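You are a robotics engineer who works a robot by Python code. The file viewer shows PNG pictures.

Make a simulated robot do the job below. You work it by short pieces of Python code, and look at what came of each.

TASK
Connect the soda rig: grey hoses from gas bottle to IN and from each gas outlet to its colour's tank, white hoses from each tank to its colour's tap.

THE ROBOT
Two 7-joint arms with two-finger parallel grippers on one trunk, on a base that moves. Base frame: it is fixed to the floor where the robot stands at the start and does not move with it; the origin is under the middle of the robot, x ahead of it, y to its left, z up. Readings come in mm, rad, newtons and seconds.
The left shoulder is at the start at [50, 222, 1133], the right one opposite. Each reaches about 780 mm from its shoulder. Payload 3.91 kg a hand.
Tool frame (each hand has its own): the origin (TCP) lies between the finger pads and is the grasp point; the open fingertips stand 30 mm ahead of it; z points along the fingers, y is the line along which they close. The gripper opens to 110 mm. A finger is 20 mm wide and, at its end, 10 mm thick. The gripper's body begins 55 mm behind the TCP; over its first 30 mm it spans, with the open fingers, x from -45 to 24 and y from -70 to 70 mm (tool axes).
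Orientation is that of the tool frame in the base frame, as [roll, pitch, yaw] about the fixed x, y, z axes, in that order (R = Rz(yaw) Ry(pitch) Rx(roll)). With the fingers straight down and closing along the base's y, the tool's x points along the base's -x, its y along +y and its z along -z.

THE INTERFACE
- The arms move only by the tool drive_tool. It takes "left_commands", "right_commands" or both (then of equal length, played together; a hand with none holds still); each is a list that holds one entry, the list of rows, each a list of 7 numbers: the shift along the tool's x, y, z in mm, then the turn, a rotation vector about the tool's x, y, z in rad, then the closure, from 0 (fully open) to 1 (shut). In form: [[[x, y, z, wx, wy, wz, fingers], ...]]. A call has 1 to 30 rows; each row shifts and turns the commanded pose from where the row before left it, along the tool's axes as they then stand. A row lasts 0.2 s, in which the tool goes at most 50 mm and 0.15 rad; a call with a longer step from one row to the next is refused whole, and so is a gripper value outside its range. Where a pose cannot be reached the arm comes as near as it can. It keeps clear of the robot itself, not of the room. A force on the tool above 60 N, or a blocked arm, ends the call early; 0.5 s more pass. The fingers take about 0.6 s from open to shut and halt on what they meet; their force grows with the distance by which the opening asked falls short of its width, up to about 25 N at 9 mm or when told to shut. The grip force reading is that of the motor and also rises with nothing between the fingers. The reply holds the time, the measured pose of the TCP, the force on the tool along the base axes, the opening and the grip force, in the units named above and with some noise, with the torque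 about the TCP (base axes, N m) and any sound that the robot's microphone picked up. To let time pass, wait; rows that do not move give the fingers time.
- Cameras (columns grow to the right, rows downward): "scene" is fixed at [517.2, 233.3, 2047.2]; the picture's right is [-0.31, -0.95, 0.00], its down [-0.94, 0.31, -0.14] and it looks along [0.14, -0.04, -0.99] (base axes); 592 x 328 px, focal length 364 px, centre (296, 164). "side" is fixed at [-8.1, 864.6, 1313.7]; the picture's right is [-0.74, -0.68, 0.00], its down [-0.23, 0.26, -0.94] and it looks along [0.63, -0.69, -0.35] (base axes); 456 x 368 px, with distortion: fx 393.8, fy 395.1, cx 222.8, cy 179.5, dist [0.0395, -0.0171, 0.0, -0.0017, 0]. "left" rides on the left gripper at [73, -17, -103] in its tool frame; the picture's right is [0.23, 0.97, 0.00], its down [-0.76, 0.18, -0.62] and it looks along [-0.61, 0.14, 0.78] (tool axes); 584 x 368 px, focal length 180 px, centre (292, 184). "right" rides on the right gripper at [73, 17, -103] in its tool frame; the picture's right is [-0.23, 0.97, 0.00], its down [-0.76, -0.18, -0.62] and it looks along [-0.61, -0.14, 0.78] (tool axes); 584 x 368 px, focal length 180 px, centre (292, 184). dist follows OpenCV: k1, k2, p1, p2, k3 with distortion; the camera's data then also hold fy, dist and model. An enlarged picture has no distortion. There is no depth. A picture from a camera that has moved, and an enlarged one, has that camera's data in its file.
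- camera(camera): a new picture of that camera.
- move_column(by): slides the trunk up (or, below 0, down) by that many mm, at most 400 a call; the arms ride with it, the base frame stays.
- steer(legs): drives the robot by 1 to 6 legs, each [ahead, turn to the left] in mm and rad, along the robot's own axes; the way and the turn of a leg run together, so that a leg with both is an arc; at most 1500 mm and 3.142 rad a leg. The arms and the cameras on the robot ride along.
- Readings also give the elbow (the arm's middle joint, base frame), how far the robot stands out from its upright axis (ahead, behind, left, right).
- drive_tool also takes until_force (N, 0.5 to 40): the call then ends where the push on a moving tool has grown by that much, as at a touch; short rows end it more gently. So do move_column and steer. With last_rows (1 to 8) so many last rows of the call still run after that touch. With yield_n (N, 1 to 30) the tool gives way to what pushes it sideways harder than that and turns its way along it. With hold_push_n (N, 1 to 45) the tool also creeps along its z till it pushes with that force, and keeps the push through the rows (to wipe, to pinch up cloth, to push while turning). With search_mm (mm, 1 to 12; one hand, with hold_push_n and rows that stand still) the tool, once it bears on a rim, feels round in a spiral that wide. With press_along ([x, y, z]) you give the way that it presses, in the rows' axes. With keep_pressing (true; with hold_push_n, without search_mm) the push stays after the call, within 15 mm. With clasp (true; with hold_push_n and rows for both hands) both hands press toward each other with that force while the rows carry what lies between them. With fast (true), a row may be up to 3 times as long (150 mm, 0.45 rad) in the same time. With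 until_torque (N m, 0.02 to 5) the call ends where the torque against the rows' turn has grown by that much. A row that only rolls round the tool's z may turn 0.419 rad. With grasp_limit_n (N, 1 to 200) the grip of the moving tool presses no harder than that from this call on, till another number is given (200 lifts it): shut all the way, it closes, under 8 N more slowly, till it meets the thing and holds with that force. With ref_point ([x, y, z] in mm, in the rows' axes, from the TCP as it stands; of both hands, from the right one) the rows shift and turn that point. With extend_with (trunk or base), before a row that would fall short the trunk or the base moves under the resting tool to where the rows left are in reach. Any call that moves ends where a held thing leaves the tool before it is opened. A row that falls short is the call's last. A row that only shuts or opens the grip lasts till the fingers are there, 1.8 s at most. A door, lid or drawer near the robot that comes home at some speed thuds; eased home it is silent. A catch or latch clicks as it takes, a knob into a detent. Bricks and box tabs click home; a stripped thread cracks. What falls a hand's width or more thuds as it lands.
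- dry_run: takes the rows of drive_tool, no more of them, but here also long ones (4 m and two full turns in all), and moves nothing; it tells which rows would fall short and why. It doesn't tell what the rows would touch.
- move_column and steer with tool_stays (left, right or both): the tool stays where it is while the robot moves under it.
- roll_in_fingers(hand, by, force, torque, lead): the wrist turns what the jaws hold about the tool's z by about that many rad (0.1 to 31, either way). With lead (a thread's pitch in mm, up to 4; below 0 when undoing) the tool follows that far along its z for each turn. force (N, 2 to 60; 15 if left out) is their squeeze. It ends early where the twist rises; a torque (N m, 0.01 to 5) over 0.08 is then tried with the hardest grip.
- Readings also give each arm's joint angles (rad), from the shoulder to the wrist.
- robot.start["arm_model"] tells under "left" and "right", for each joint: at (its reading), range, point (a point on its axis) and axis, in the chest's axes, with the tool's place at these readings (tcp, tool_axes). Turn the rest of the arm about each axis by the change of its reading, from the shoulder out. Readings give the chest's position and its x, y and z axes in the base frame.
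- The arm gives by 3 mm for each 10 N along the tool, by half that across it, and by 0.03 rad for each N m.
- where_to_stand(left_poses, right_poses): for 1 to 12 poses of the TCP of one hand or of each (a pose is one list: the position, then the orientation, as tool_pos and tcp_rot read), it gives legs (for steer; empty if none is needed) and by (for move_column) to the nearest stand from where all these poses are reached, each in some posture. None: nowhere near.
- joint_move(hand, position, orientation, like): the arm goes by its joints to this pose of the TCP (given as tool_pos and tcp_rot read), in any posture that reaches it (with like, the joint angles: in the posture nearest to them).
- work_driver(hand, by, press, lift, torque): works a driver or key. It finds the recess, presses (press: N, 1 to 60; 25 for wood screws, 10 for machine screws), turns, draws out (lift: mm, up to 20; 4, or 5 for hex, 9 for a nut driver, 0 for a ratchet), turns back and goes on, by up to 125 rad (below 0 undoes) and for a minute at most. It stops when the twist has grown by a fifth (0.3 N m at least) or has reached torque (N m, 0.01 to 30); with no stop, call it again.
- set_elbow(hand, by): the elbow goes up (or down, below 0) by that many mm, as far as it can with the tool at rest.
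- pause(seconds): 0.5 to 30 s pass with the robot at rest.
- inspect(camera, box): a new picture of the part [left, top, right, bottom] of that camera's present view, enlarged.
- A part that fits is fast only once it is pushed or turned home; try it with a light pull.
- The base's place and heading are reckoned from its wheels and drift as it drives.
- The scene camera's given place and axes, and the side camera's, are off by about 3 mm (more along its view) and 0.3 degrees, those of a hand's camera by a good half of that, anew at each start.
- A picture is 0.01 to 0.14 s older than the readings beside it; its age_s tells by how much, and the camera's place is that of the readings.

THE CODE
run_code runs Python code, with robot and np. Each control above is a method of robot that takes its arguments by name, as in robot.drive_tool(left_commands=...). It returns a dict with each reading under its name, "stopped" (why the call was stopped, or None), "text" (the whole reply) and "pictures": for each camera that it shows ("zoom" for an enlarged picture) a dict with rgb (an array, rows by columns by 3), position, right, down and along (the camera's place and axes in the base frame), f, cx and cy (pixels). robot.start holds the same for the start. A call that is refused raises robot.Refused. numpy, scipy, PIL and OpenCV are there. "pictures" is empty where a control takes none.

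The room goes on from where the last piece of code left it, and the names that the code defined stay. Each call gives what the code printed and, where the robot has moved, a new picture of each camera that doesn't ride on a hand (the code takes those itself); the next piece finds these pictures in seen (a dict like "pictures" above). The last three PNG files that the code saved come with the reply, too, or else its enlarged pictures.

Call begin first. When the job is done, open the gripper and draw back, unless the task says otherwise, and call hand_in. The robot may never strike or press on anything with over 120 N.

Request:
begin()

```text
The code runs in /workdir/runs/start0.
clock: 0.0
left_tool_pos: [426.2, 285.2, 1226.5]
left_tcp_rot: [3.141, 0.001, -3.141]
left_ft_force: [0.3, -0.2, -0.3]
left_ft_torque: [0.03, -0.02, -0.01]
left_finger_gap: 109.7
left_grasp_force: 0.0
left_joint angles: [-0.487, 2.447, 0.845, 1.391, 2.3, -1.803, 0.483]
left_elbow: [173.7, 401.4, 1339.0]
right_tool_pos: [332.0, -82.3, 1177.2]
right_tcp_rot: [3.141, 0.0, 3.138]
right_ft_force: [-0.6, -1.5, 0.1]
right_ft_torque: [-0.03, -0.02, 0.0]
right_finger_gap: 110.2
right_grasp_force: 0.1
right_joint angles: [1.997, 0.489, -1.25, 1.82, -1.042, 1.946, -1.644]
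right_elbow: [294.9, -344.1, 1251.2]
trunk travel left (down, up): [-375.0, 107.0]
robot x, y, heading: [-1.6, 0.4, -0.002]
stands out: [472.0, 293.0, 474.0, 409.0]
chest position: [-0.6, -1.2, 1133.0]
chest axes: [[1.0, 0.0, 0.0], [0.0, 1.0, 0.0], [0.0, 0.0, 1.0]]
at 0 s; pictures: scene, side
```

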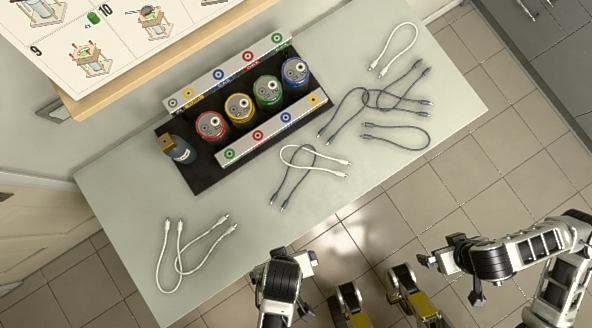

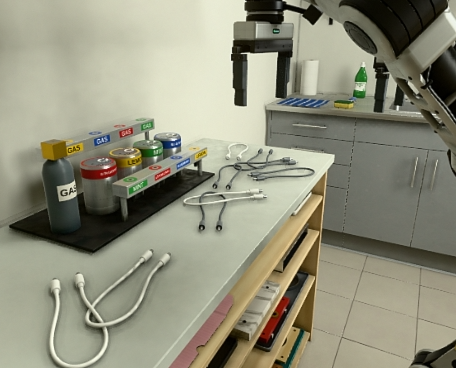

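```python
import json
print(robot.start.keys())
print(robot.start['arm_model'])
from PIL import Image
def save(p,name,scale=1):
    im=Image.fromarray(np.asarray(p['rgb']).astype(np.uint8))
    if scale!=1: im=im.resize((int(im.width*scale),int(im.height*scale)),Image.LANCZOS)
    im.save(name)
r=robot.inspect(camera='scene',box=[140,20,350,200]); z1=r['pictures']['zoom']; print({k:v for k,v in z1.items() if k!='rgb'}, z1['rgb'].shape)
r=robot.inspect(camera='side',box=[20,100,220,260]); z2=r['pictures']['zoom']
r=robot.inspect(camera='scene',box=[250,10,450,220]); z3=r['pictures']['zoom']
```

```text
dict_keys(['stopped', 'text', 'clock', 'left_tool_pos', 'left_tcp_rot', 'left_ft_force', 'left_ft_torque', 'left_finger_gap', 'left_grasp_force', 'left_joint angles', 'left_elbow', 'right_tool_pos', 'right_tcp_rot', 'right_ft_force', 'right_ft_torque', 'right_finger_gap', 'right_grasp_force', 'right_joint angles', 'right_elbow', 'trunk travel left (down, up)', 'robot x, y, heading', 'stands out', 'chest position', 'chest axes', 'pictures', 'arm_model'])
{'left': {'at': [-0.4873, 2.44782, 0.84491, 1.39173, 2.30017, -1.80362, 0.48381], 'range': [[-1.15192, 2.96706], [-0.40143, 2.56563], [-2.56563, 2.56563], [0.03491, 2.51327], [-2.86234, 2.86234], [-2.00713, 2.00713], [-3.00197, 3.00197]], 'point': [[50.0, 157.8, 0.0], [50.0, 222.2, 0.0], [82.1, 279.3, 60.7], [173.3, 401.0, 204.4], [256.9, 374.0, 238.7], [425.7, 285.5, 283.9], [425.7, 285.5, 228.9]], 'axis': [[0.0, -1.0, 0.0], [0.8836, 0.0, -0.4682], [-0.36, -0.6395, -0.6794], [0.4622, 0.5103, -0.7252], [-0.8616, 0.4519, -0.2311], [-0.4645, -0.8856, -0.0003], [-0.0005, 0.0, 1.0]], 'slides': [False, False, False, False, False, False, False], 'tcp': [425.8, 285.5, 93.9], 'tool_axes': [[-1.0, -0.0008, -0.0005], [-0.0008, 1.0, 0.0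], [0.0005, 0.0, -1.0]]}, 'right': {'at': [1.99648, 0.48817, -1.24966, 1.81985, -1.04161, 1.94587, -1.64323], 'range': [[-1.15192, 2.96706], [-0.40143, 2.56563], [-2.56563, 2.56563], [0.03491, 2.51327], [-2.86234, 2.86234], [-2.00713, 2.00713], [-3.00197, 3.00197]], 'point': [[50.0, -157.8, 0.0], [50.0, -222.2, 0.0], [121.8, -264.1, 32.6], [294.9, -345.1, 118.0], [318.1, -264.5, 161.2], [331.5, -82.8, 233.0], [331.5, -82.8, 178.0]], 'axis': [[0.0, -1.0, 0.0], [0.4129, 0.0, -0.9108], [0.8044, -0.469, 0.3647], [-0.5267, -0.2788, 0.8031], [0.0683, 0.9278, 0.3669], [-0.9973, 0.0734, 0.0], [0.0, 0.0006, -1.0]], 'slides': [False, False, False, False, False, False, False], 'tcp': [331.5, -82.7, 43.0], 'tool_axes': [[-1.0, 0.0009, 0.0], [0.0009, 1.0, 0.0006], [0.0, 0.0006, -1.0]]}}
{'position': array([ 517.2,  233.3, 2047.2]), 'right': array([-0.3086, -0.9512,  0.    ]), 'down': array([-0.9411,  0.3053, -0.145 ]), 'along': array([ 0.1379, -0.0448, -0.9894]), 'f': 662.5, 'cx': 388.9, 'cy': 262.4, 'age_s': 0.127} (328, 592, 3)
at 0 s; pictures: 002_zoom.png, 003_zoom.png, 004_zoom.png
```

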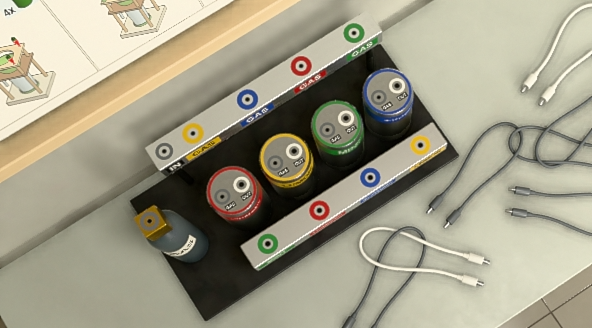

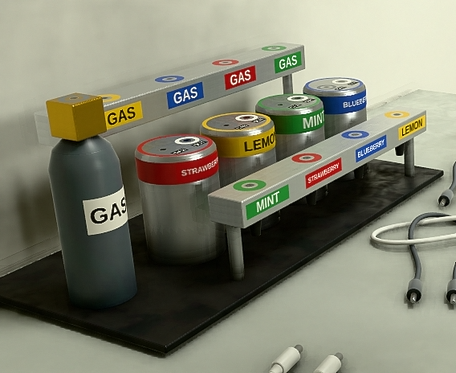

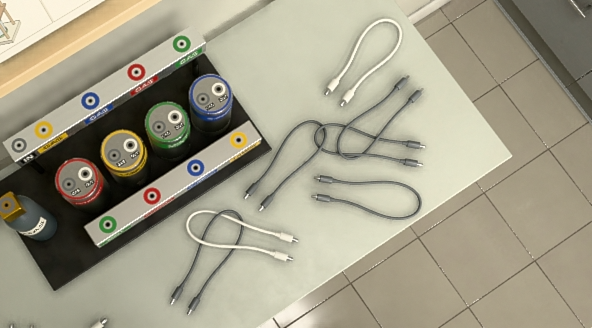

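```python
Z={}
r=robot.inspect(camera='scene',box=[150,90,250,150]); Z['a']=r['pictures']['zoom']
r=robot.inspect(camera='scene',box=[260,140,360,215]); Z['b']=r['pictures']['zoom']
r=robot.inspect(camera='side',box=[30,230,190,360]); Z['c']=r['pictures']['zoom']
```

```text
at 0 s; pictures: 005_zoom.png, 006_zoom.png, 007_zoom.png
```

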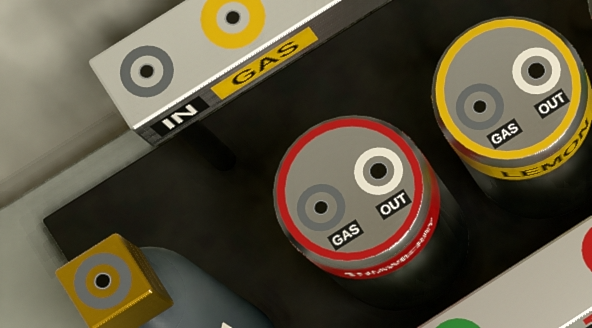

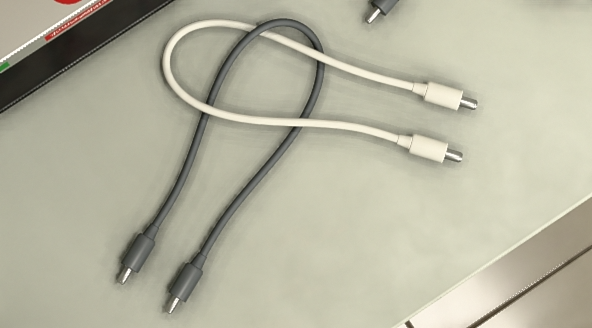

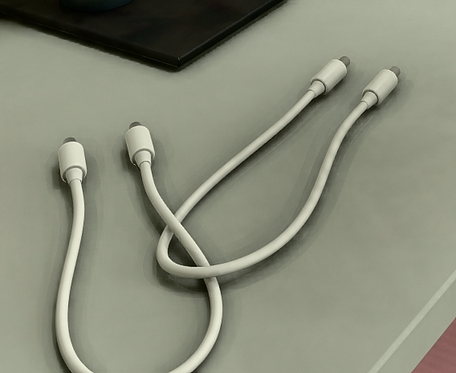

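```python
r=robot.camera(camera='left'); print(r['text']); L=r['pictures']['left']; save(L,'l.png',2)
r=robot.camera(camera='right'); R=r['pictures']['right']; save(R,'r.png',2)
print({k:v for k,v in L.items() if k!='rgb'})
r=robot.inspect(camera='scene',box=[0,0,200,110]); save(r['pictures']['zoom'],'p.png')
```

```text
taken
{'position': array([ 356.1,  267.7, 1329.8]), 'right': array([-2.277e-01,  9.738e-01,  1.000e-04]), 'down': array([0.7615, 0.178 , 0.6234]), 'along': array([ 0.607,  0.142, -0.782]), 'f': 180.5, 'cx': 292.0, 'cy': 184.0, 'age_s': 0.042}
at 0 s; pictures: l.png, r.png, p.png
```

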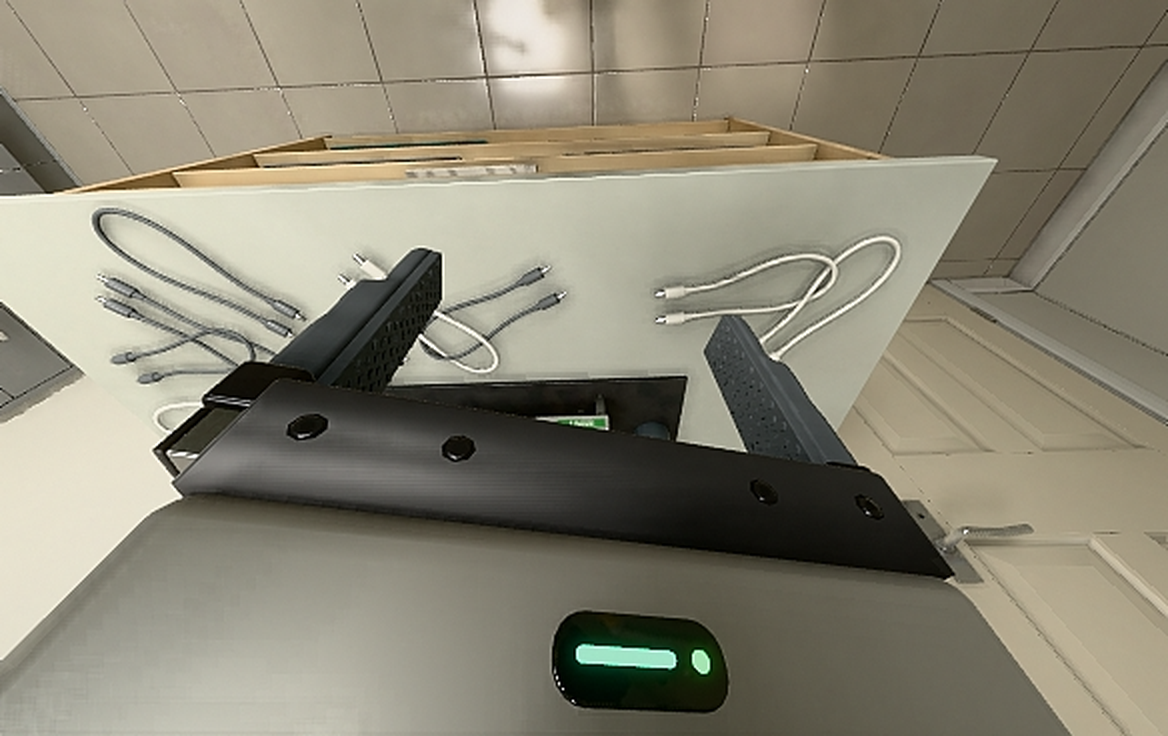

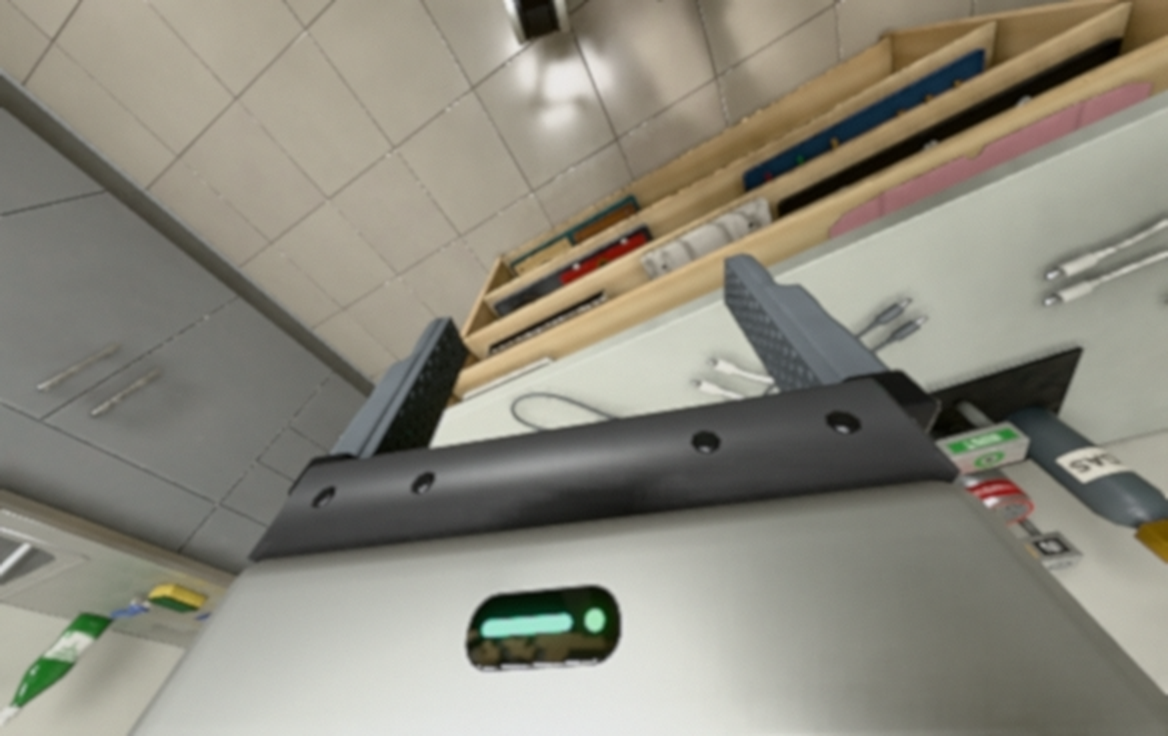

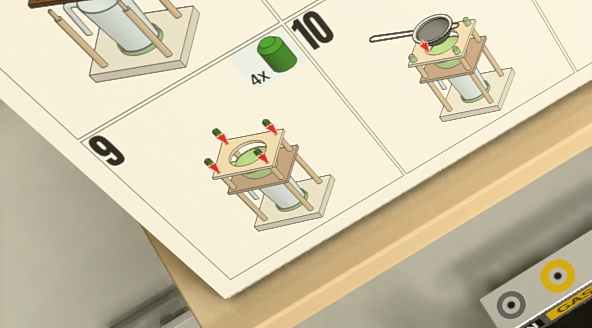

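```python
import cv2
from scipy.spatial.transform import Rotation as Rot
np.set_printoptions(precision=2,suppress=True,linewidth=160)
def ray(p,u,v):
    x=(u-p['cx'])/p['f']; y=(v-p['cy'])/p.get('fy',p['f'])
    if p.get('dist') is not None:
        K=np.array([[p['f'],0,p['cx']],[0,p.get('fy',p['f']),p['cy']],[0,0,1]])
        x,y=cv2.undistortPoints(np.array([[[u,v]]],float),K,np.array(p['dist'],float))[0,0]
    d=np.array(p['along'])+x*np.array(p['right'])+y*np.array(p['down'])
    return np.array(p['position'],float),d/np.linalg.norm(d)
def onz(p,u,v,z):
    o,d=ray(p,u,v); return o+d*(z-o[2])/d[2]
def proj(p,X):
    X=np.asarray(X,float)-p['position']
    z=X@p['along']; return np.stack([p['cx']+p['f']*(X@p['right'])/z, p['cy']+p.get('fy',p['f'])*(X@p['down'])/z],-1)
def tri(obs):
    A=np.zeros((3,3));b=np.zeros(3);rs=[]
    for p,u,v in obs:
        o,d=ray(p,u,v); M=np.eye(3)-np.outer(d,d); A+=M;b+=M@o; rs.append((o,M))
    X=np.linalg.solve(A,b); return X,[round(float(np.linalg.norm(M@(X-o))),1) for o,M in rs]
def zoom(cam,box,name=None,scale=1):
    p=robot.inspect(camera=cam,box=[int(round(b)) for b in box])['pictures']['zoom']
    if name: save(p,name,scale)
    return p
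Z['s1']=zoom('side',[30,115,130,195],'s1.png',2)
Z['s2']=zoom('side',[115,105,215,185],'s2.png',2)
Z['t']=zoom('scene',[150,25,340,175],'t.png',2)
print({k:v for k,v in Z['s1'].items() if k!='rgb'},Z['s1']['rgb'].shape)
```

```text
{'position': array([  -8.1,  864.6, 1313.7]), 'right': array([-0.74, -0.68,  0.  ]), 'down': array([-0.23,  0.26, -0.94]), 'along': array([ 0.63, -0.69, -0.35]), 'f': 1825.8, 'cx': 884.1, 'cy': 299.0, 'age_s': 0.114} (373, 456, 3)
at 0 s; pictures: s1.png, s2.png, t.png
```

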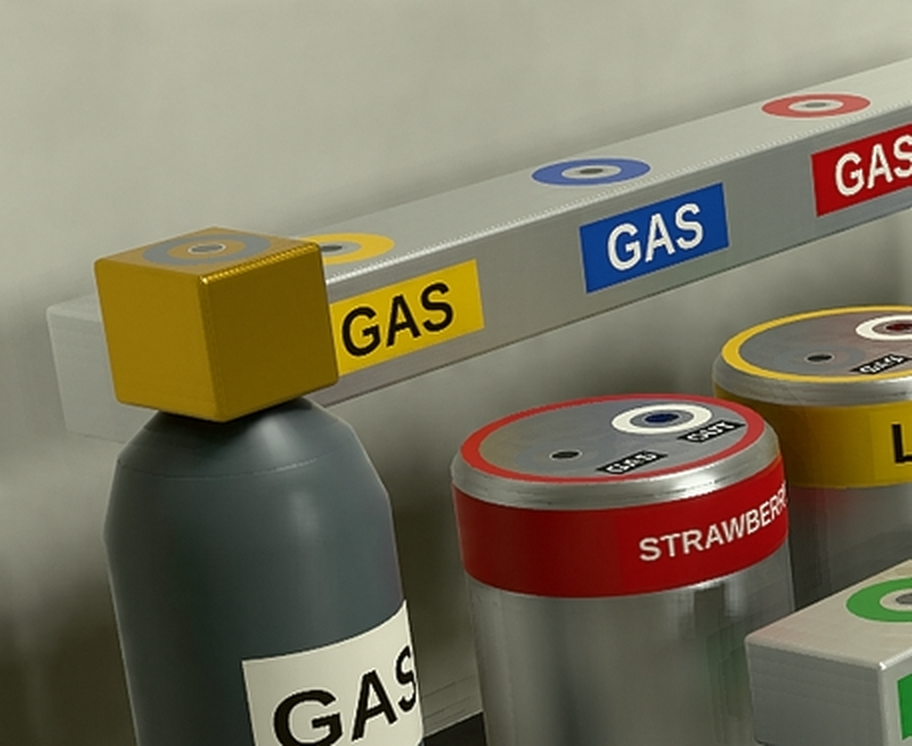

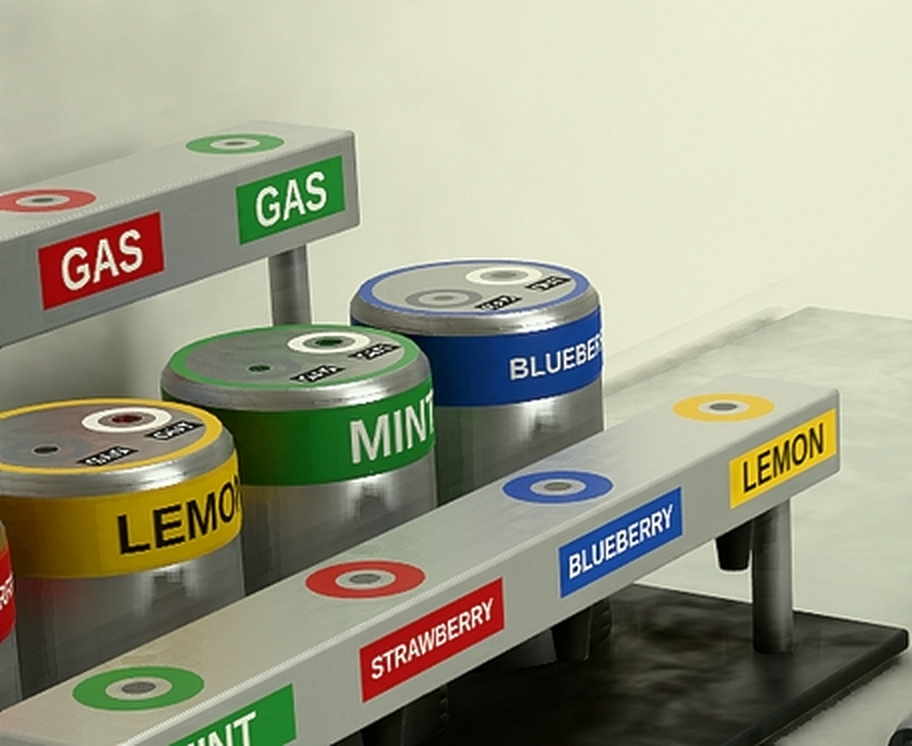

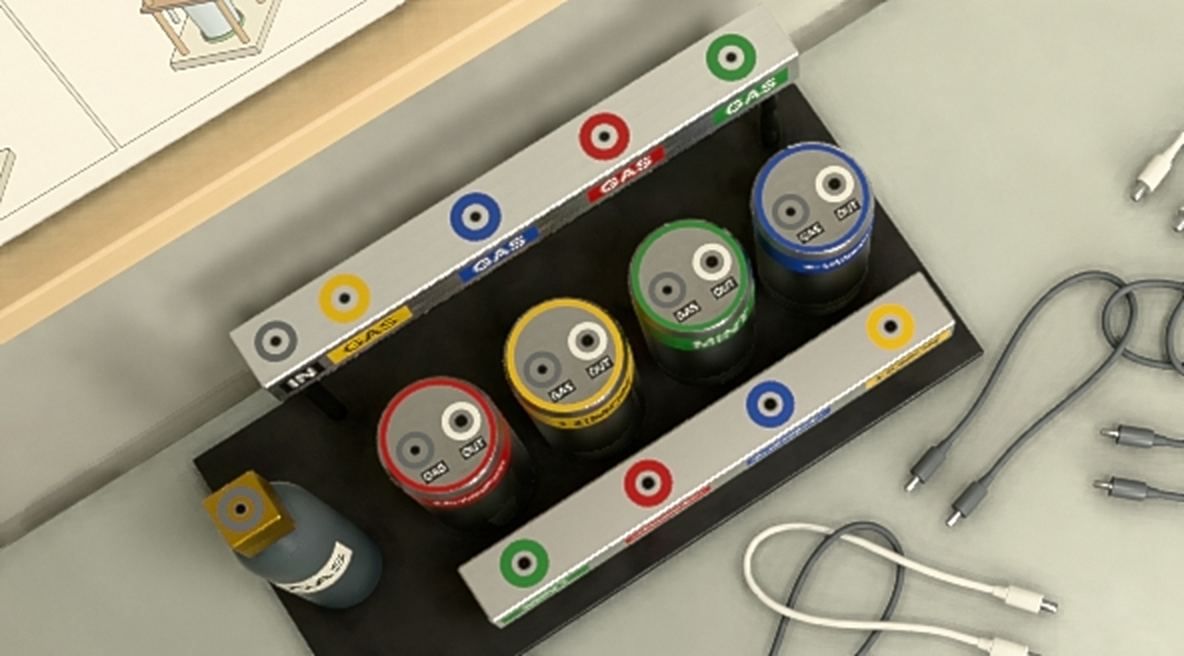

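```python
def h(u,v): return ((u+0.5)/2-0.5,(v+0.5)/2-0.5)
T={'bottle':(240,509),'IN':(276,341),'gY':(344,298),'gB':(475,216),'gR':(604,136),'gG':(730,57),
'Rg':(415,450),'Ro':(461,420),'Yg':(542,370),'Yo':(587,341),'Gg':(667,290),'Go':(712,261),'Bg':(790,211),'Bo':(834,183),
'tG':(524,563),'tR':(648,483),'tB':(770,404),'tY':(890,326)}
S1={'bottle':(208,248),'gY':(331,248),'gB':(591,171),'gR':(816,105),'Rg':(565,455),'Ro':(661,418),'Yg':(819,357)}
S2={'gR':(44,200),'gG':(234,144),'Yg':(45,450),'Yo':(126,418),'Gg':(260,369),'Go':(328,343),'Bg':(443,298),'Bo':(504,275),'tG':(138,687),'tR':(365,579),'tB':(558,486),'tY':(723,407)}
S0={}
for k in T:
    obs=[(Z['t'],*h(*T[k]))]
    if k in S1: obs.append((Z['s1'],*h(*S1[k])))
    if k in S2: obs.append((Z['s2'],*h(*S2[k])))
    if len(obs)>1:
        X,e=tri(obs); S0[k]=X; print(k,X,e)
sc=robot.start['pictures']['scene']; sd=robot.start['pictures']['side']
print({k:v for k,v in sd.items() if k!='rgb'})
print('table corner FR',tri([(sc,488,110),(sd,334,155)]))
# white plug tips
Z['d']=zoom('scene',[150,200,250,300],'d.png',2)
save(Z['c'],'c.png',2)
```

```text
bottle [ 815.68  504.4  1096.83] [0.8, 0.8]
gY [ 942.12  415.46 1057.01] [1.0, 1.0]
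gB [ 969.67  319.49 1056.92] [0.7, 0.7]
gR [ 996.29  223.12 1056.89] [1.0, 0.3, 0.7]
gG [1023.7   127.81 1056.83] [0.7, 0.7]
Rg [ 843.72  406.48 1016.68] [0.7, 0.7]
Ro [ 854.    371.71 1016.63] [0.7, 0.7]
Yg [ 870.2   310.49 1016.98] [0.7, 0.5, 0.4]
Yo [ 880.14  276.1  1017.23] [0.6, 0.6]
Gg [ 897.69  214.36 1016.69] [0.8, 0.8]
Go [ 908.1   179.52 1016.36] [0.6, 0.6]
Bg [ 925.22  118.35 1016.96] [0.8, 0.8]
Bo [ 934.92   83.63 1017.  ] [0.9, 0.9]
tG [754.84 362.77 986.79] [0.8, 0.8]
tR [781.86 266.69 986.71] [0.8, 0.8]
tB [808.89 170.65 987.03] [0.9, 0.9]
tY [836.21  74.74 986.98] [0.9, 0.9]
{'position': array([  -8.1,  864.6, 1313.7]), 'right': array([-0.74, -0.68,  0.  ]), 'down': array([-0.23,  0.26, -0.94]), 'along': array([ 0.63, -0.69, -0.35]), 'f': 393.8, 'cx': 222.8, 'cy': 179.5, 'fy': 395.1, 'dist': array([ 0.04, -0.02,  0.  , -0.  ,  0.  ]), 'model': 'radial', 'age_s': 0.114}
table corner FR (array([ 654.94, -480.79,  881.12]), [0.6, 0.6])
at 0 s; pictures: d.png, c.png
```

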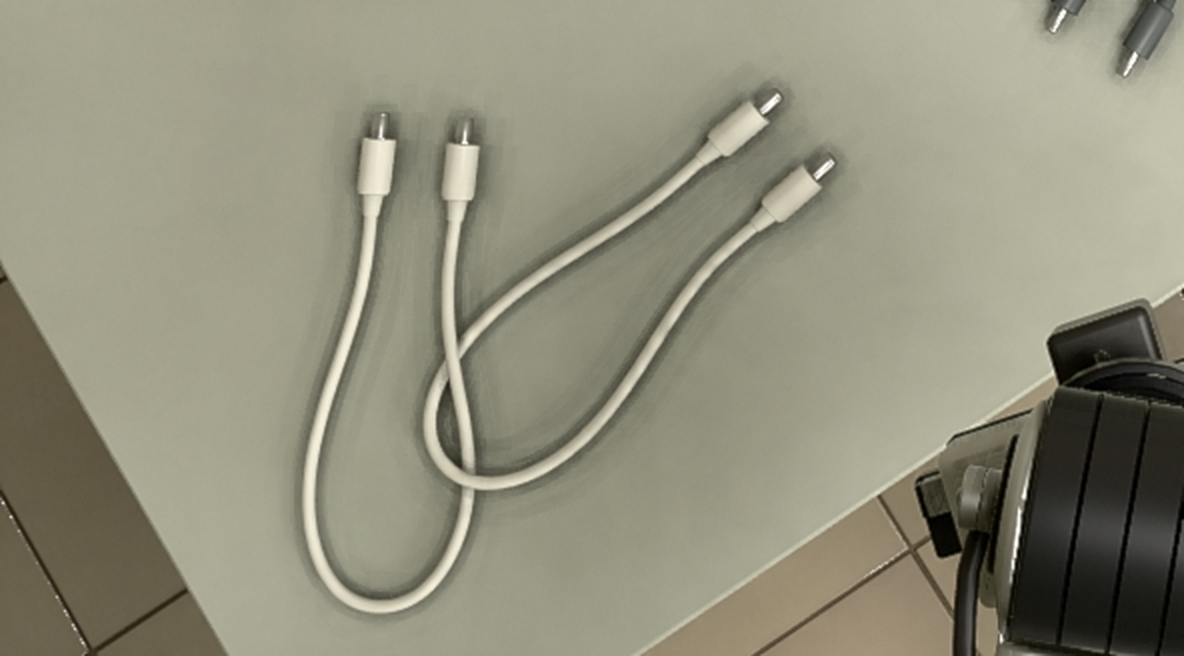

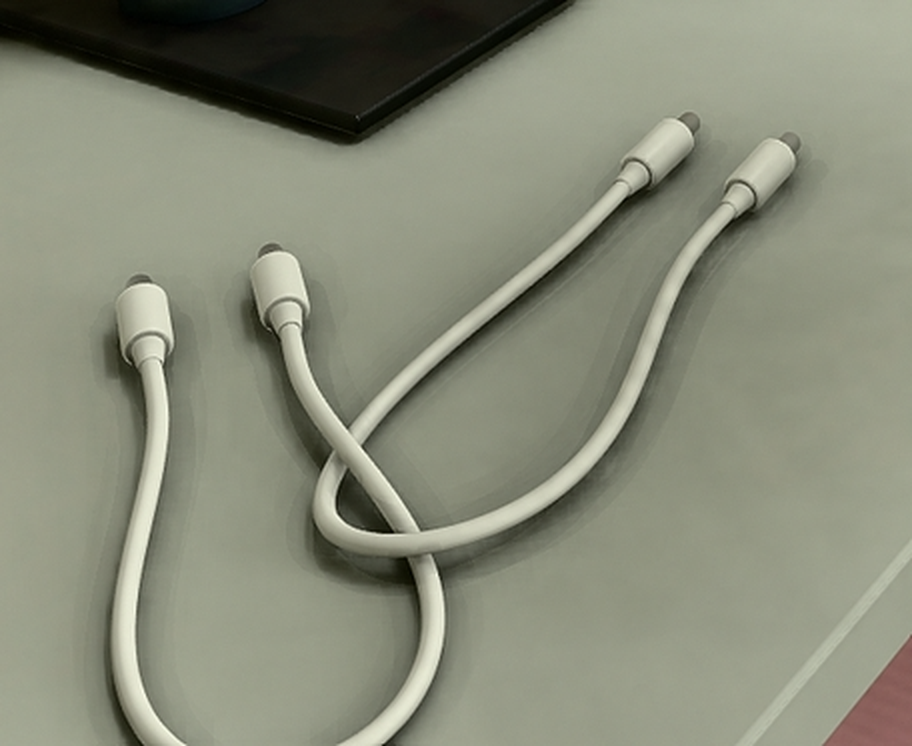

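```python
print(tri([(Z['d'],*h(737,130)),(Z['c'],*h(658,153))]))
print(tri([(Z['d'],*h(791,195)),(Z['c'],*h(760,175))]))
print(tri([(Z['d'],*h(376,168)),(Z['c'],*h(144,320))]))
print(tri([(Z['d'],*h(460,173)),(Z['c'],*h(280,290))]))
zt=885
P=lambda u,v: onz(Z['d'],*h(u,v),zt)
print('pin',np.linalg.norm(P(380,112)-P(378,139)),'body',np.linalg.norm(P(378,139)-P(374,196)),'cone',np.linalg.norm(P(374,196)-P(371,216)),'dia',np.linalg.norm(P(360,167)-P(393,169)),'pin dia',np.linalg.norm(P(371,128)-P(390,129)))
pts=[(374,196),(368,250),(345,340),(320,430),(309,500),(320,565),(350,598),(385,606),(430,588),(462,535),(468,470),(458,390),(449,300),(457,202)]
print('len',sum(np.linalg.norm(P(*a)-P(*b)) for a,b in zip(pts,pts[1:])))
Z['e']=zoom('scene',[310,50,440,160],'e.png',2)
Z['f']=zoom('side',[180,135,320,240],'f.png',2)
Z['g']=zoom('scene',[330,65,430,125],'g.png',2)
```

```text
(array([580.91, 456.01, 890.4 ]), [1.2, 1.2])
(array([543.57, 440.31, 889.88]), [1.0, 1.0])
(array([617.36, 625.49, 891.11]), [0.5, 0.5])
(array([602.64, 588.07, 890.07]), [0.8, 0.8])
pin 12.865637551717606 body 27.021910258454124 cone 9.483680376337194 dia 15.936710889450756 pin dia 9.189768089373496
len 416.6771750640311
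at 0 s; pictures: e.png, f.png, g.png
```

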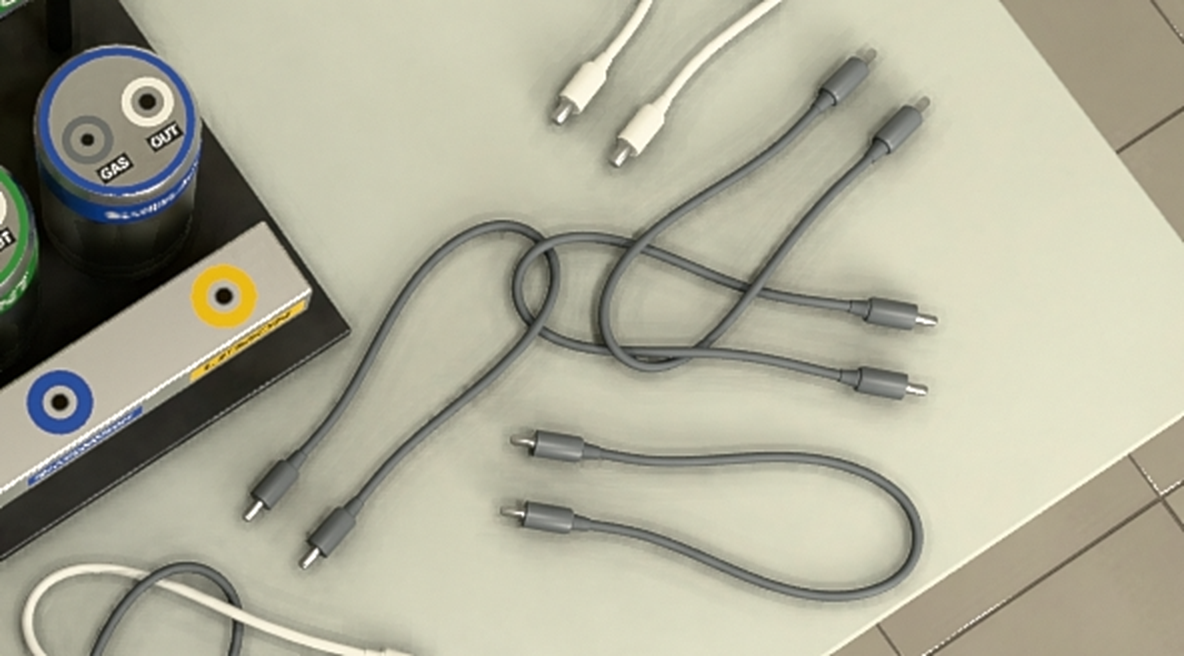

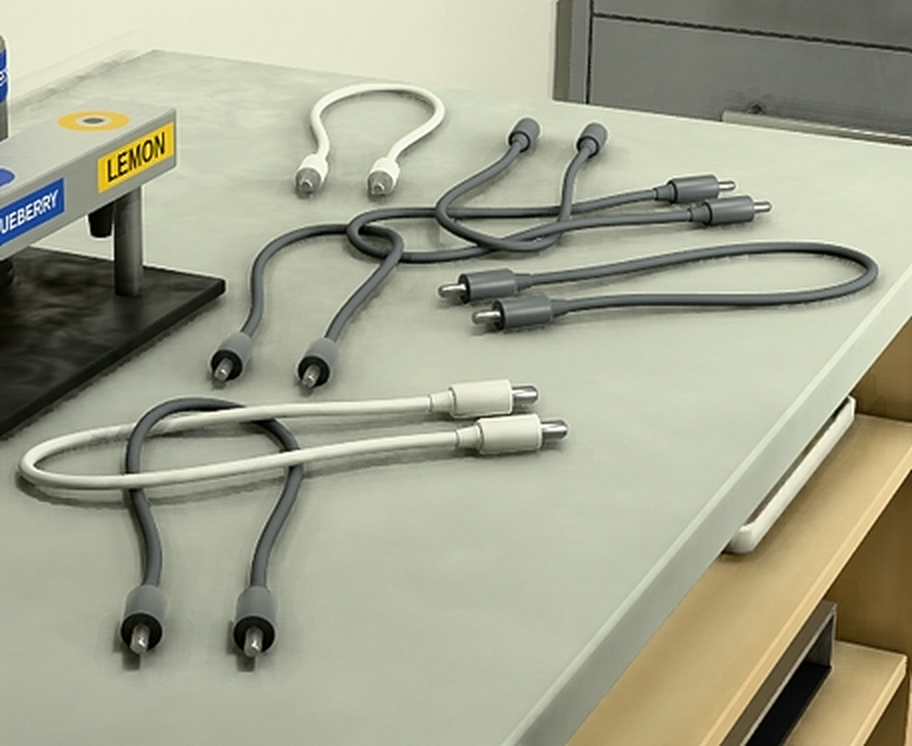

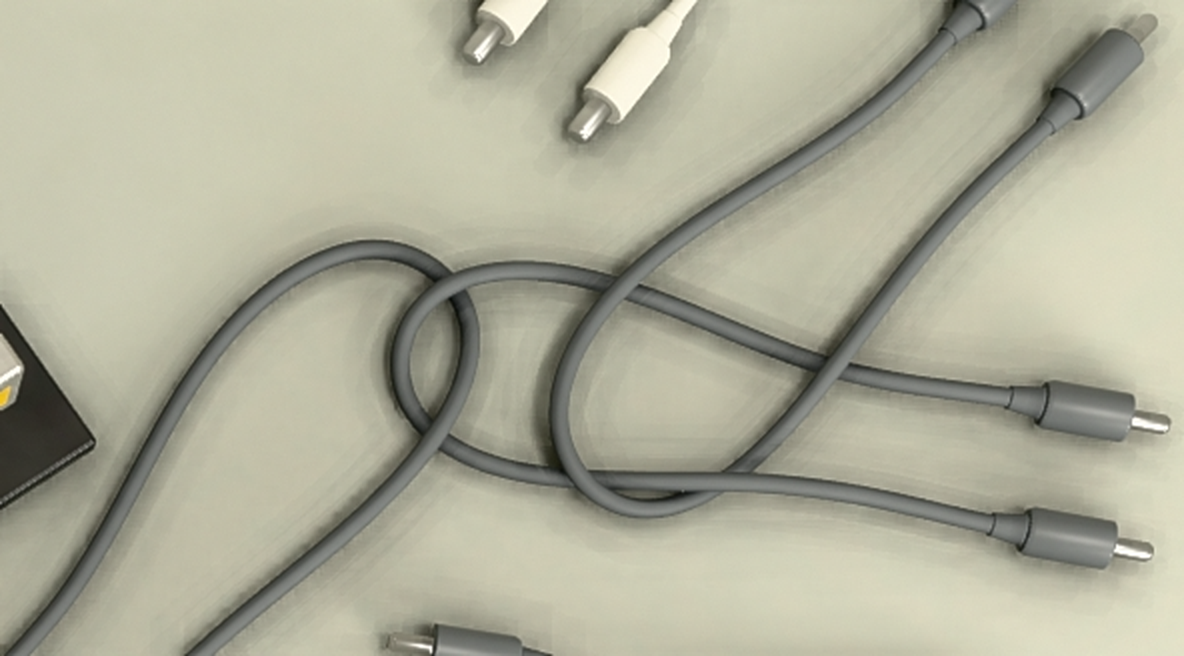

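```python
import time
S0['IN']=onz(Z['t'],*h(*T['IN']),1057)
d=(S0['gY']-S0['gG'])+(S0['tG']-S0['tY'])+(S0['Rg']-S0['Bg'])+(S0['Ro']-S0['Bo']); d[2]=0; d/=np.linalg.norm(d)
TH=np.arctan2(-d[0],d[1]); print('heading',TH,np.degrees(TH))
RW=Rot.from_euler('z',TH).as_matrix()
def W(p): return RW@np.asarray(p,float)      # rig -> base
def U(p): return RW.T@np.asarray(p,float)    # base -> rig
for k in S0: print(k,U(S0[k]))
for nm,px in dict(FR=(488,110),BL=(73,174),BR=(389,-20),FL=(167,328)).items(): print(nm,U(onz(sc,*px,882)))
zoom('scene',[230,190,592,328],'b.png',2)
print(robot.where_to_stand(left_poses=[list(W([1000,100,1085]))+list(Rot.from_matrix(RW@Rot.from_euler('y',np.radians(120)).as_matrix()@Rot.from_euler('z',np.pi).as_matrix()).as_euler('xyz'))]))
```

```text
heading 0.27529102799776234 15.773014042089564
bottle [ 922.08  263.69 1096.83]
gY [1019.58  143.73 1057.01]
gB [1020.     43.88 1056.92]
gR [1019.42  -56.1  1056.89]
gG [1019.89 -155.27 1056.83]
Rg [ 922.44  161.83 1016.68]
Ro [ 922.88  125.57 1016.63]
Yg [ 921.83   62.26 1016.98]
Yo [ 922.05   26.46 1017.23]
Gg [ 922.15  -37.73 1016.69]
Go [ 922.71  -74.08 1016.36]
Bg [ 922.55 -137.6  1016.96]
Bo [ 922.45 -173.66 1017.  ]
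tG [825.02 143.92 986.79]
tR [824.92  44.12 986.71]
tB [824.82 -55.66 987.03]
tY [ 825.04 -155.38  986.98]
IN [1020.15  195.91 1057.  ]
FR [ 500.17 -639.97  882.  ]
BL [1075.63  605.29  882.  ]
BR [1063.27 -642.92  882.  ]
FL [502.11 594.62 882.  ]
{'stopped': None, 'text': 'legs: [[0.0, -0.321], [237.2, 0.0], [0.0, -0.202]]\nby: 0.0', 'legs': [[0.0, -0.321], [237.2, 0.0], [0.0, -0.202]], 'by': 0.0, 'pictures': {}}
at 0 s; pictures: scene, side, b.png
```

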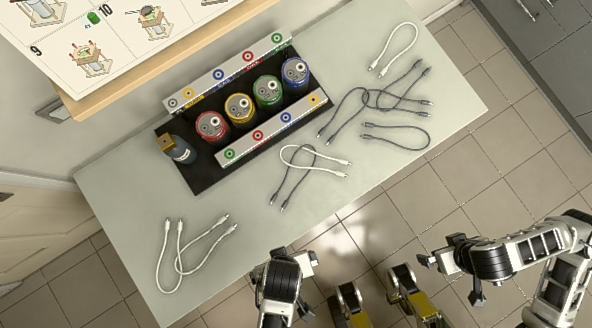

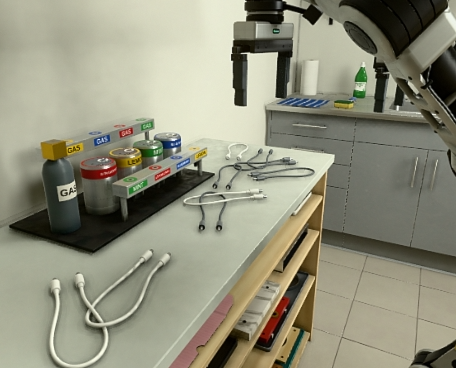

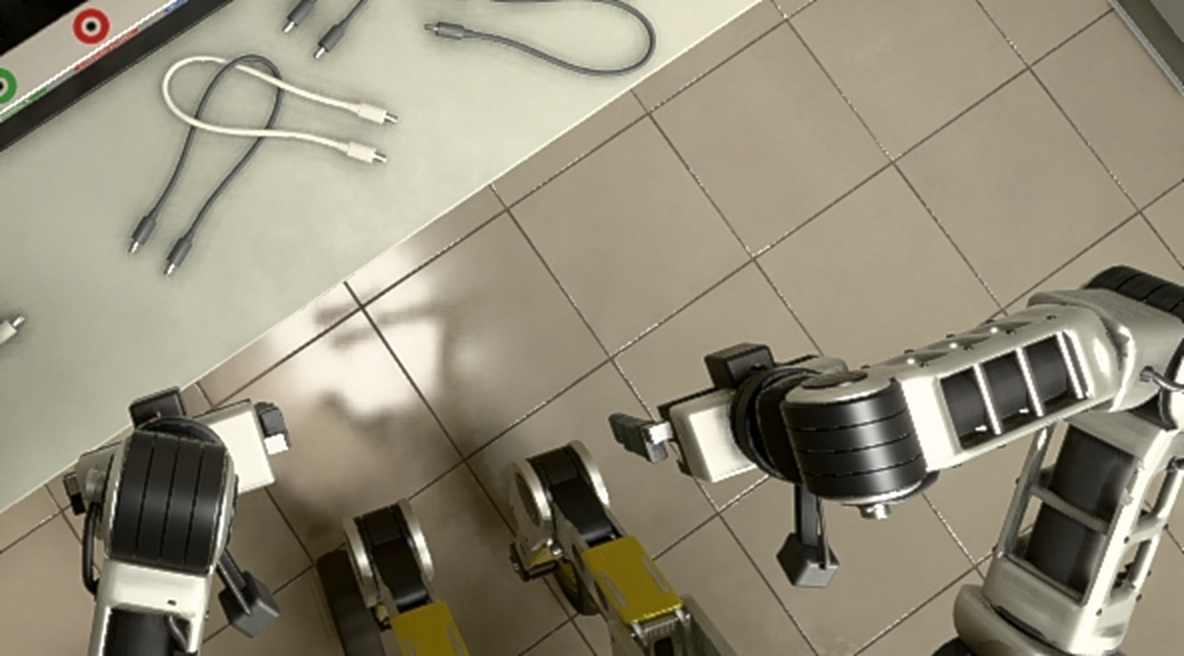

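```python
from scipy.spatial.transform import Slerp
ST=dict(robot.start); GRIP={'left':0.0,'right':0.0}
def upd(r):
    for k,v in r.items():
        if k not in('pictures',): ST[k]=v
    return r
def rd(t=0.5): return upd(robot.pause(seconds=t))
def pose(hd): return np.array(ST[hd+'_tool_pos'],float),Rot.from_euler('xyz',ST[hd+'_tcp_rot']).as_matrix()
def mkrows(p0,R0,wps,g,step=40,ang=0.12,n=None):
    rows=[]
    for p1,R1 in wps:
        rv=Rot.from_matrix(R0.T@R1).as_rotvec()
        k=n or max(1,int(np.ceil(max(np.linalg.norm(p1-p0)/step,np.linalg.norm(rv)/ang))))
        Rc=R0
        for i in range(k):
            rows.append([float(x) for x in list(Rc.T@(p1-p0)/k)+list(rv/k)+[g]])
            Rc=Rc@Rot.from_rotvec(rv/k).as_matrix()
        p0,R0=p1,R1
    return rows
def send(hd,rows,**kw):
    for i in range(0,len(rows),30):
        r=upd(robot.drive_tool(**{hd+'_commands':[rows[i:i+30]]},**kw))
        if r['stopped']: print('STOPPED',r['stopped']); break
    return r
def mv(hd,p=None,R=None,step=40,ang=0.12,**kw):
    p0,R0=pose(hd)
    p=p0 if p is None else np.array(p,float); R=R0 if R is None else R
    r=send(hd,mkrows(p0,R0,[(p,R)],GRIP[hd],step,ang),**kw)
    p1,R1=pose(hd); e=np.linalg.norm(p1-p); ea=np.linalg.norm(Rot.from_matrix(R1.T@R).as_rotvec())
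    if (e>3 or ea>0.03) and not kw: print('MISS',hd,round(e,1),round(ea,3),r['text'][:300])
    return r
def cam(c,name=None,scale=1):
    p=robot.camera(camera=c)['pictures'][c]
    if name: save(p,name,scale)
    return p
p,R=pose('right')
r=mv('right',R=Rot.from_euler('y',np.radians(35)).as_matrix()@R)
print(r['text'])
K1=cam('right','k1.png',2)
```

```text
clock: 1.7
left_tool_pos: [426.0, 285.2, 1226.6]
left_tcp_rot: [3.141, 0.001, -3.141]
left_ft_force: [0.2, -0.7, -0.4]
left_ft_torque: [0.06, -0.04, -0.01]
left_finger_gap: 109.7
left_grasp_force: 0.1
left_joint angles: [-0.487, 2.449, 0.845, 1.391, 2.3, -1.803, 0.483]
left_elbow: [173.7, 401.4, 1339.0]
right_tool_pos: [332.4, -82.1, 1176.8]
right_tcp_rot: [3.139, -0.611, -3.141]
right_ft_force: [0.4, -0.2, 0.4]
right_ft_torque: [0.01, -0.03, 0.0]
right_finger_gap: 110.2
right_grasp_force: 0.1
right_joint angles: [2.066, 0.415, -1.607, 1.477, -0.532, 2.002, -1.852]
right_elbow: [298.2, -323.3, 1266.6]
right joints allow a turn about the tool's z of: [5.411, -1.047]
trunk travel left (down, up): [-375.0, 107.0]
robot x, y, heading: [-1.6, 0.4, -0.002]
stands out: [495.0, 293.0, 474.0, 386.0]
chest position: [-0.7, -1.2, 1132.9]
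chest axes: [[1.0, 0.0, 0.0002], [0.0, 1.0, 0.0001], [-0.0002, -0.0001, 1.0]]
at 2 s; pictures: scene, side, k1.png
```

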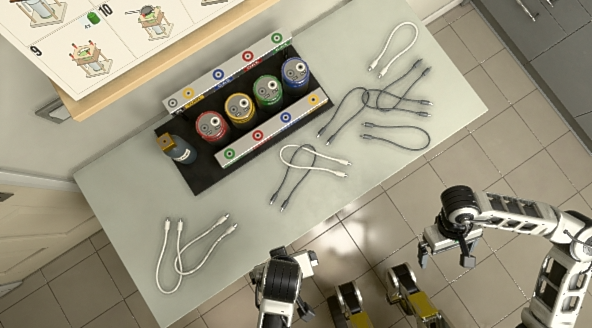

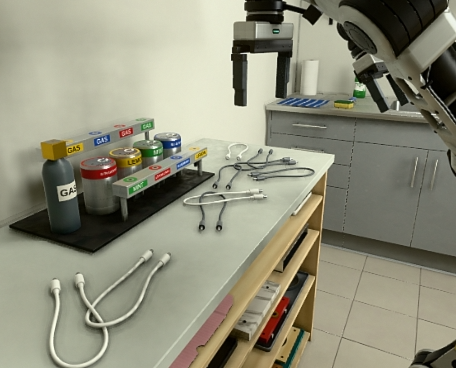

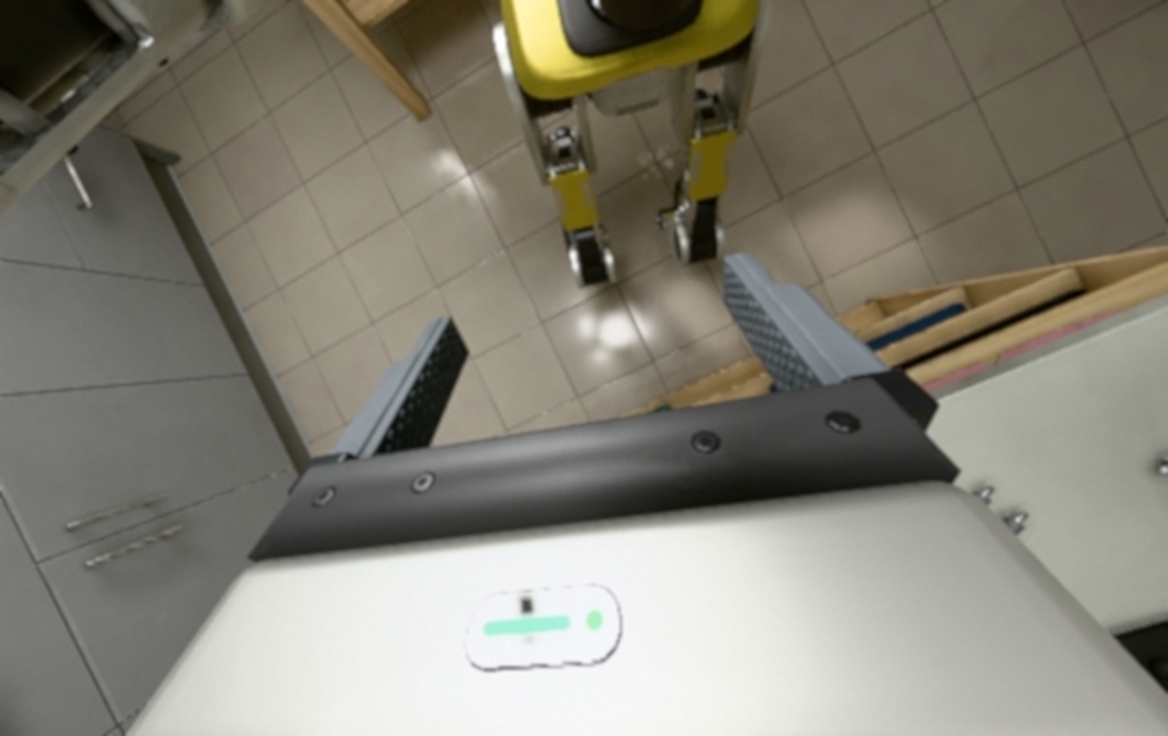

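```python
Z['k']=zoom('scene',[320,250,440,328],'k.png',2)
Z['k2']=zoom('right',[240,0,400,160],'k2.png',2)
Z['sh']=zoom('side',[150,140,456,368],'sh.png',2)
```

```text
at 2 s; pictures: k.png, k2.png, sh.png
```

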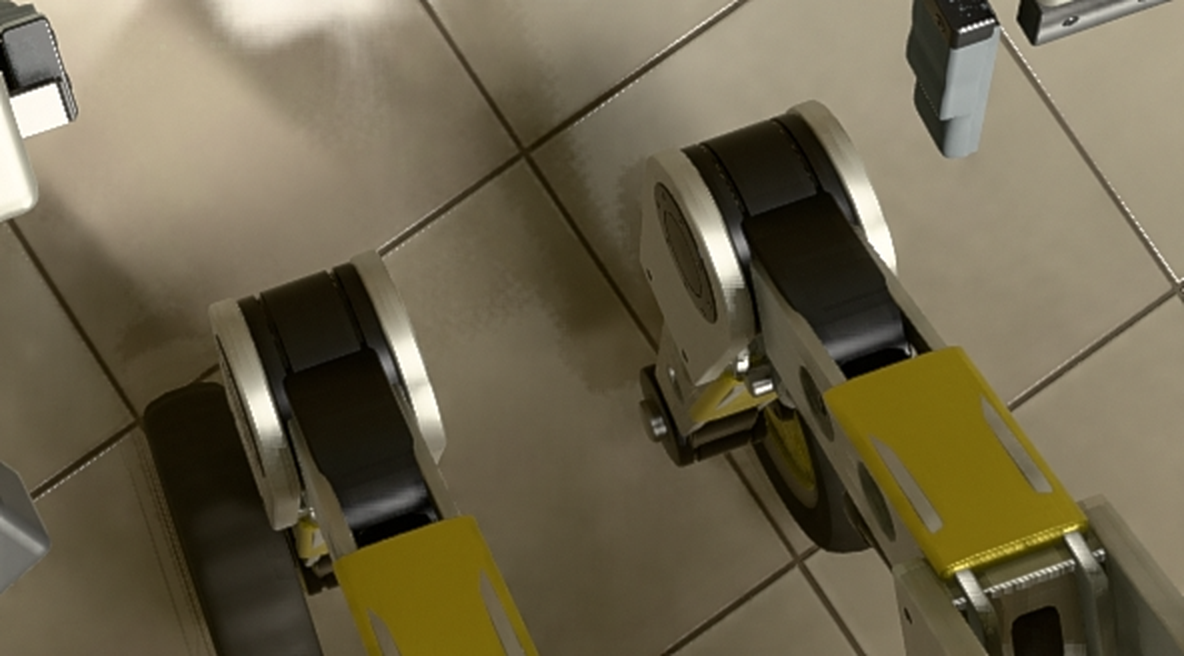

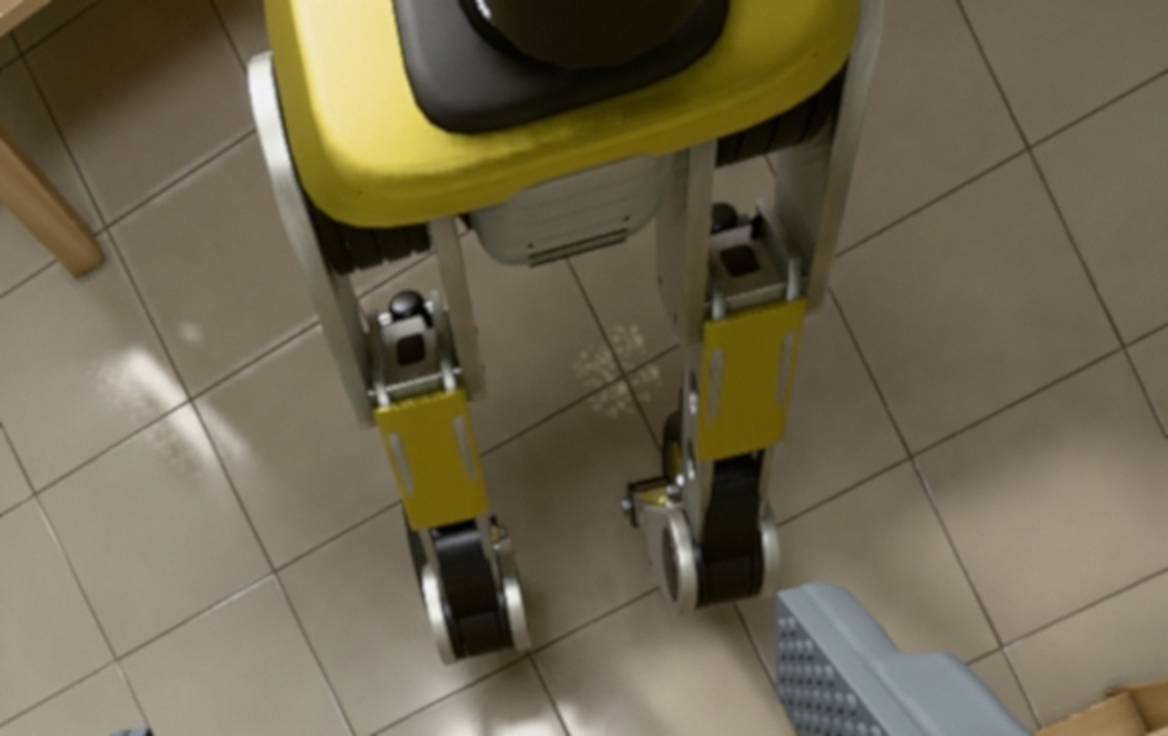

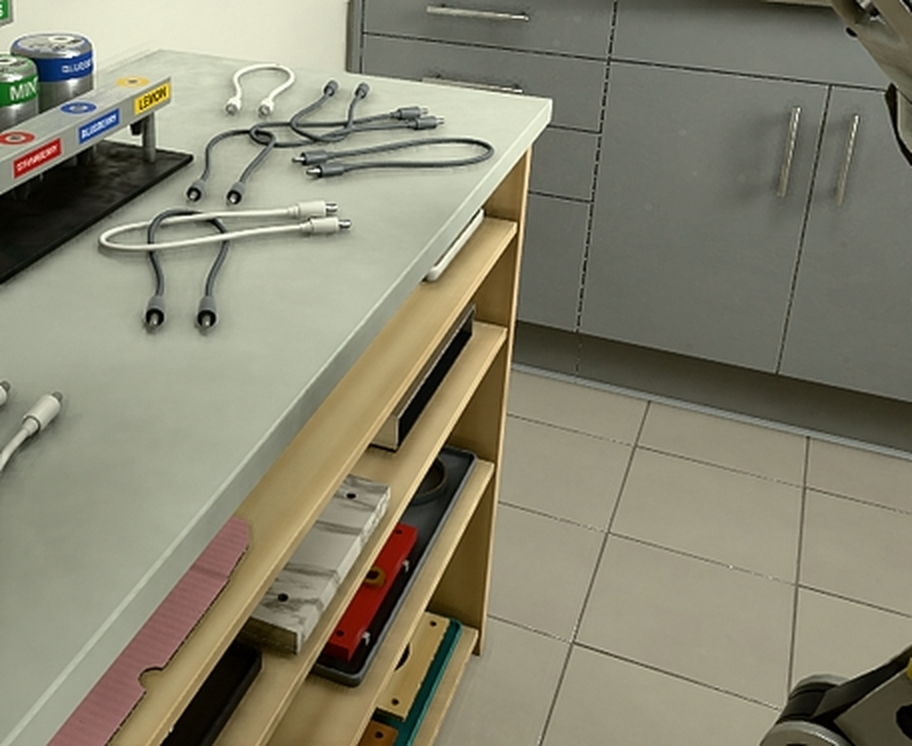

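```python
print('yellow corner R',tri([(Z['k'],*h(826,390)),(Z['k2'],*h(487,512))]))
print('yellow corner L',tri([(Z['k'],*h(475,517)),(Z['k2'],*h(700,460))]))
print('knee R front',tri([(Z['k'],*h(740,128)),(Z['k2'],*h(485,655))]))
print('knee L front',tri([(Z['k'],*h(295,280)),(Z['k2'],*h(730,603))]))
print('shelf foot',U(onz(Z['sh'],*h(481,654),0)))
print('shelf foot',U(onz(R_,*h(502,257),0)) if (R_:=None) else '')
print(U(onz(L,*h(730,118),0)),U(onz(L,*h(330,137),0)))
```

```text
yellow corner R (array([ 93.29, -86.38, 574.68]), [0.8, 0.8])
yellow corner L (array([ 97.39,  88.81, 592.84]), [0.7, 0.7])
knee R front (array([ 187.28, -119.97,  433.46]), [0.6, 0.6])
knee L front (array([191.94, 123.06, 456.85]), [0.1, 0.1])
shelf foot [ 518.53 -632.5     0.  ]
shelf foot 
[523.88 597.78   0.  ] [ 516.32 -637.79    0.  ]
at 2 s; pictures: none, as the robot has not moved
```

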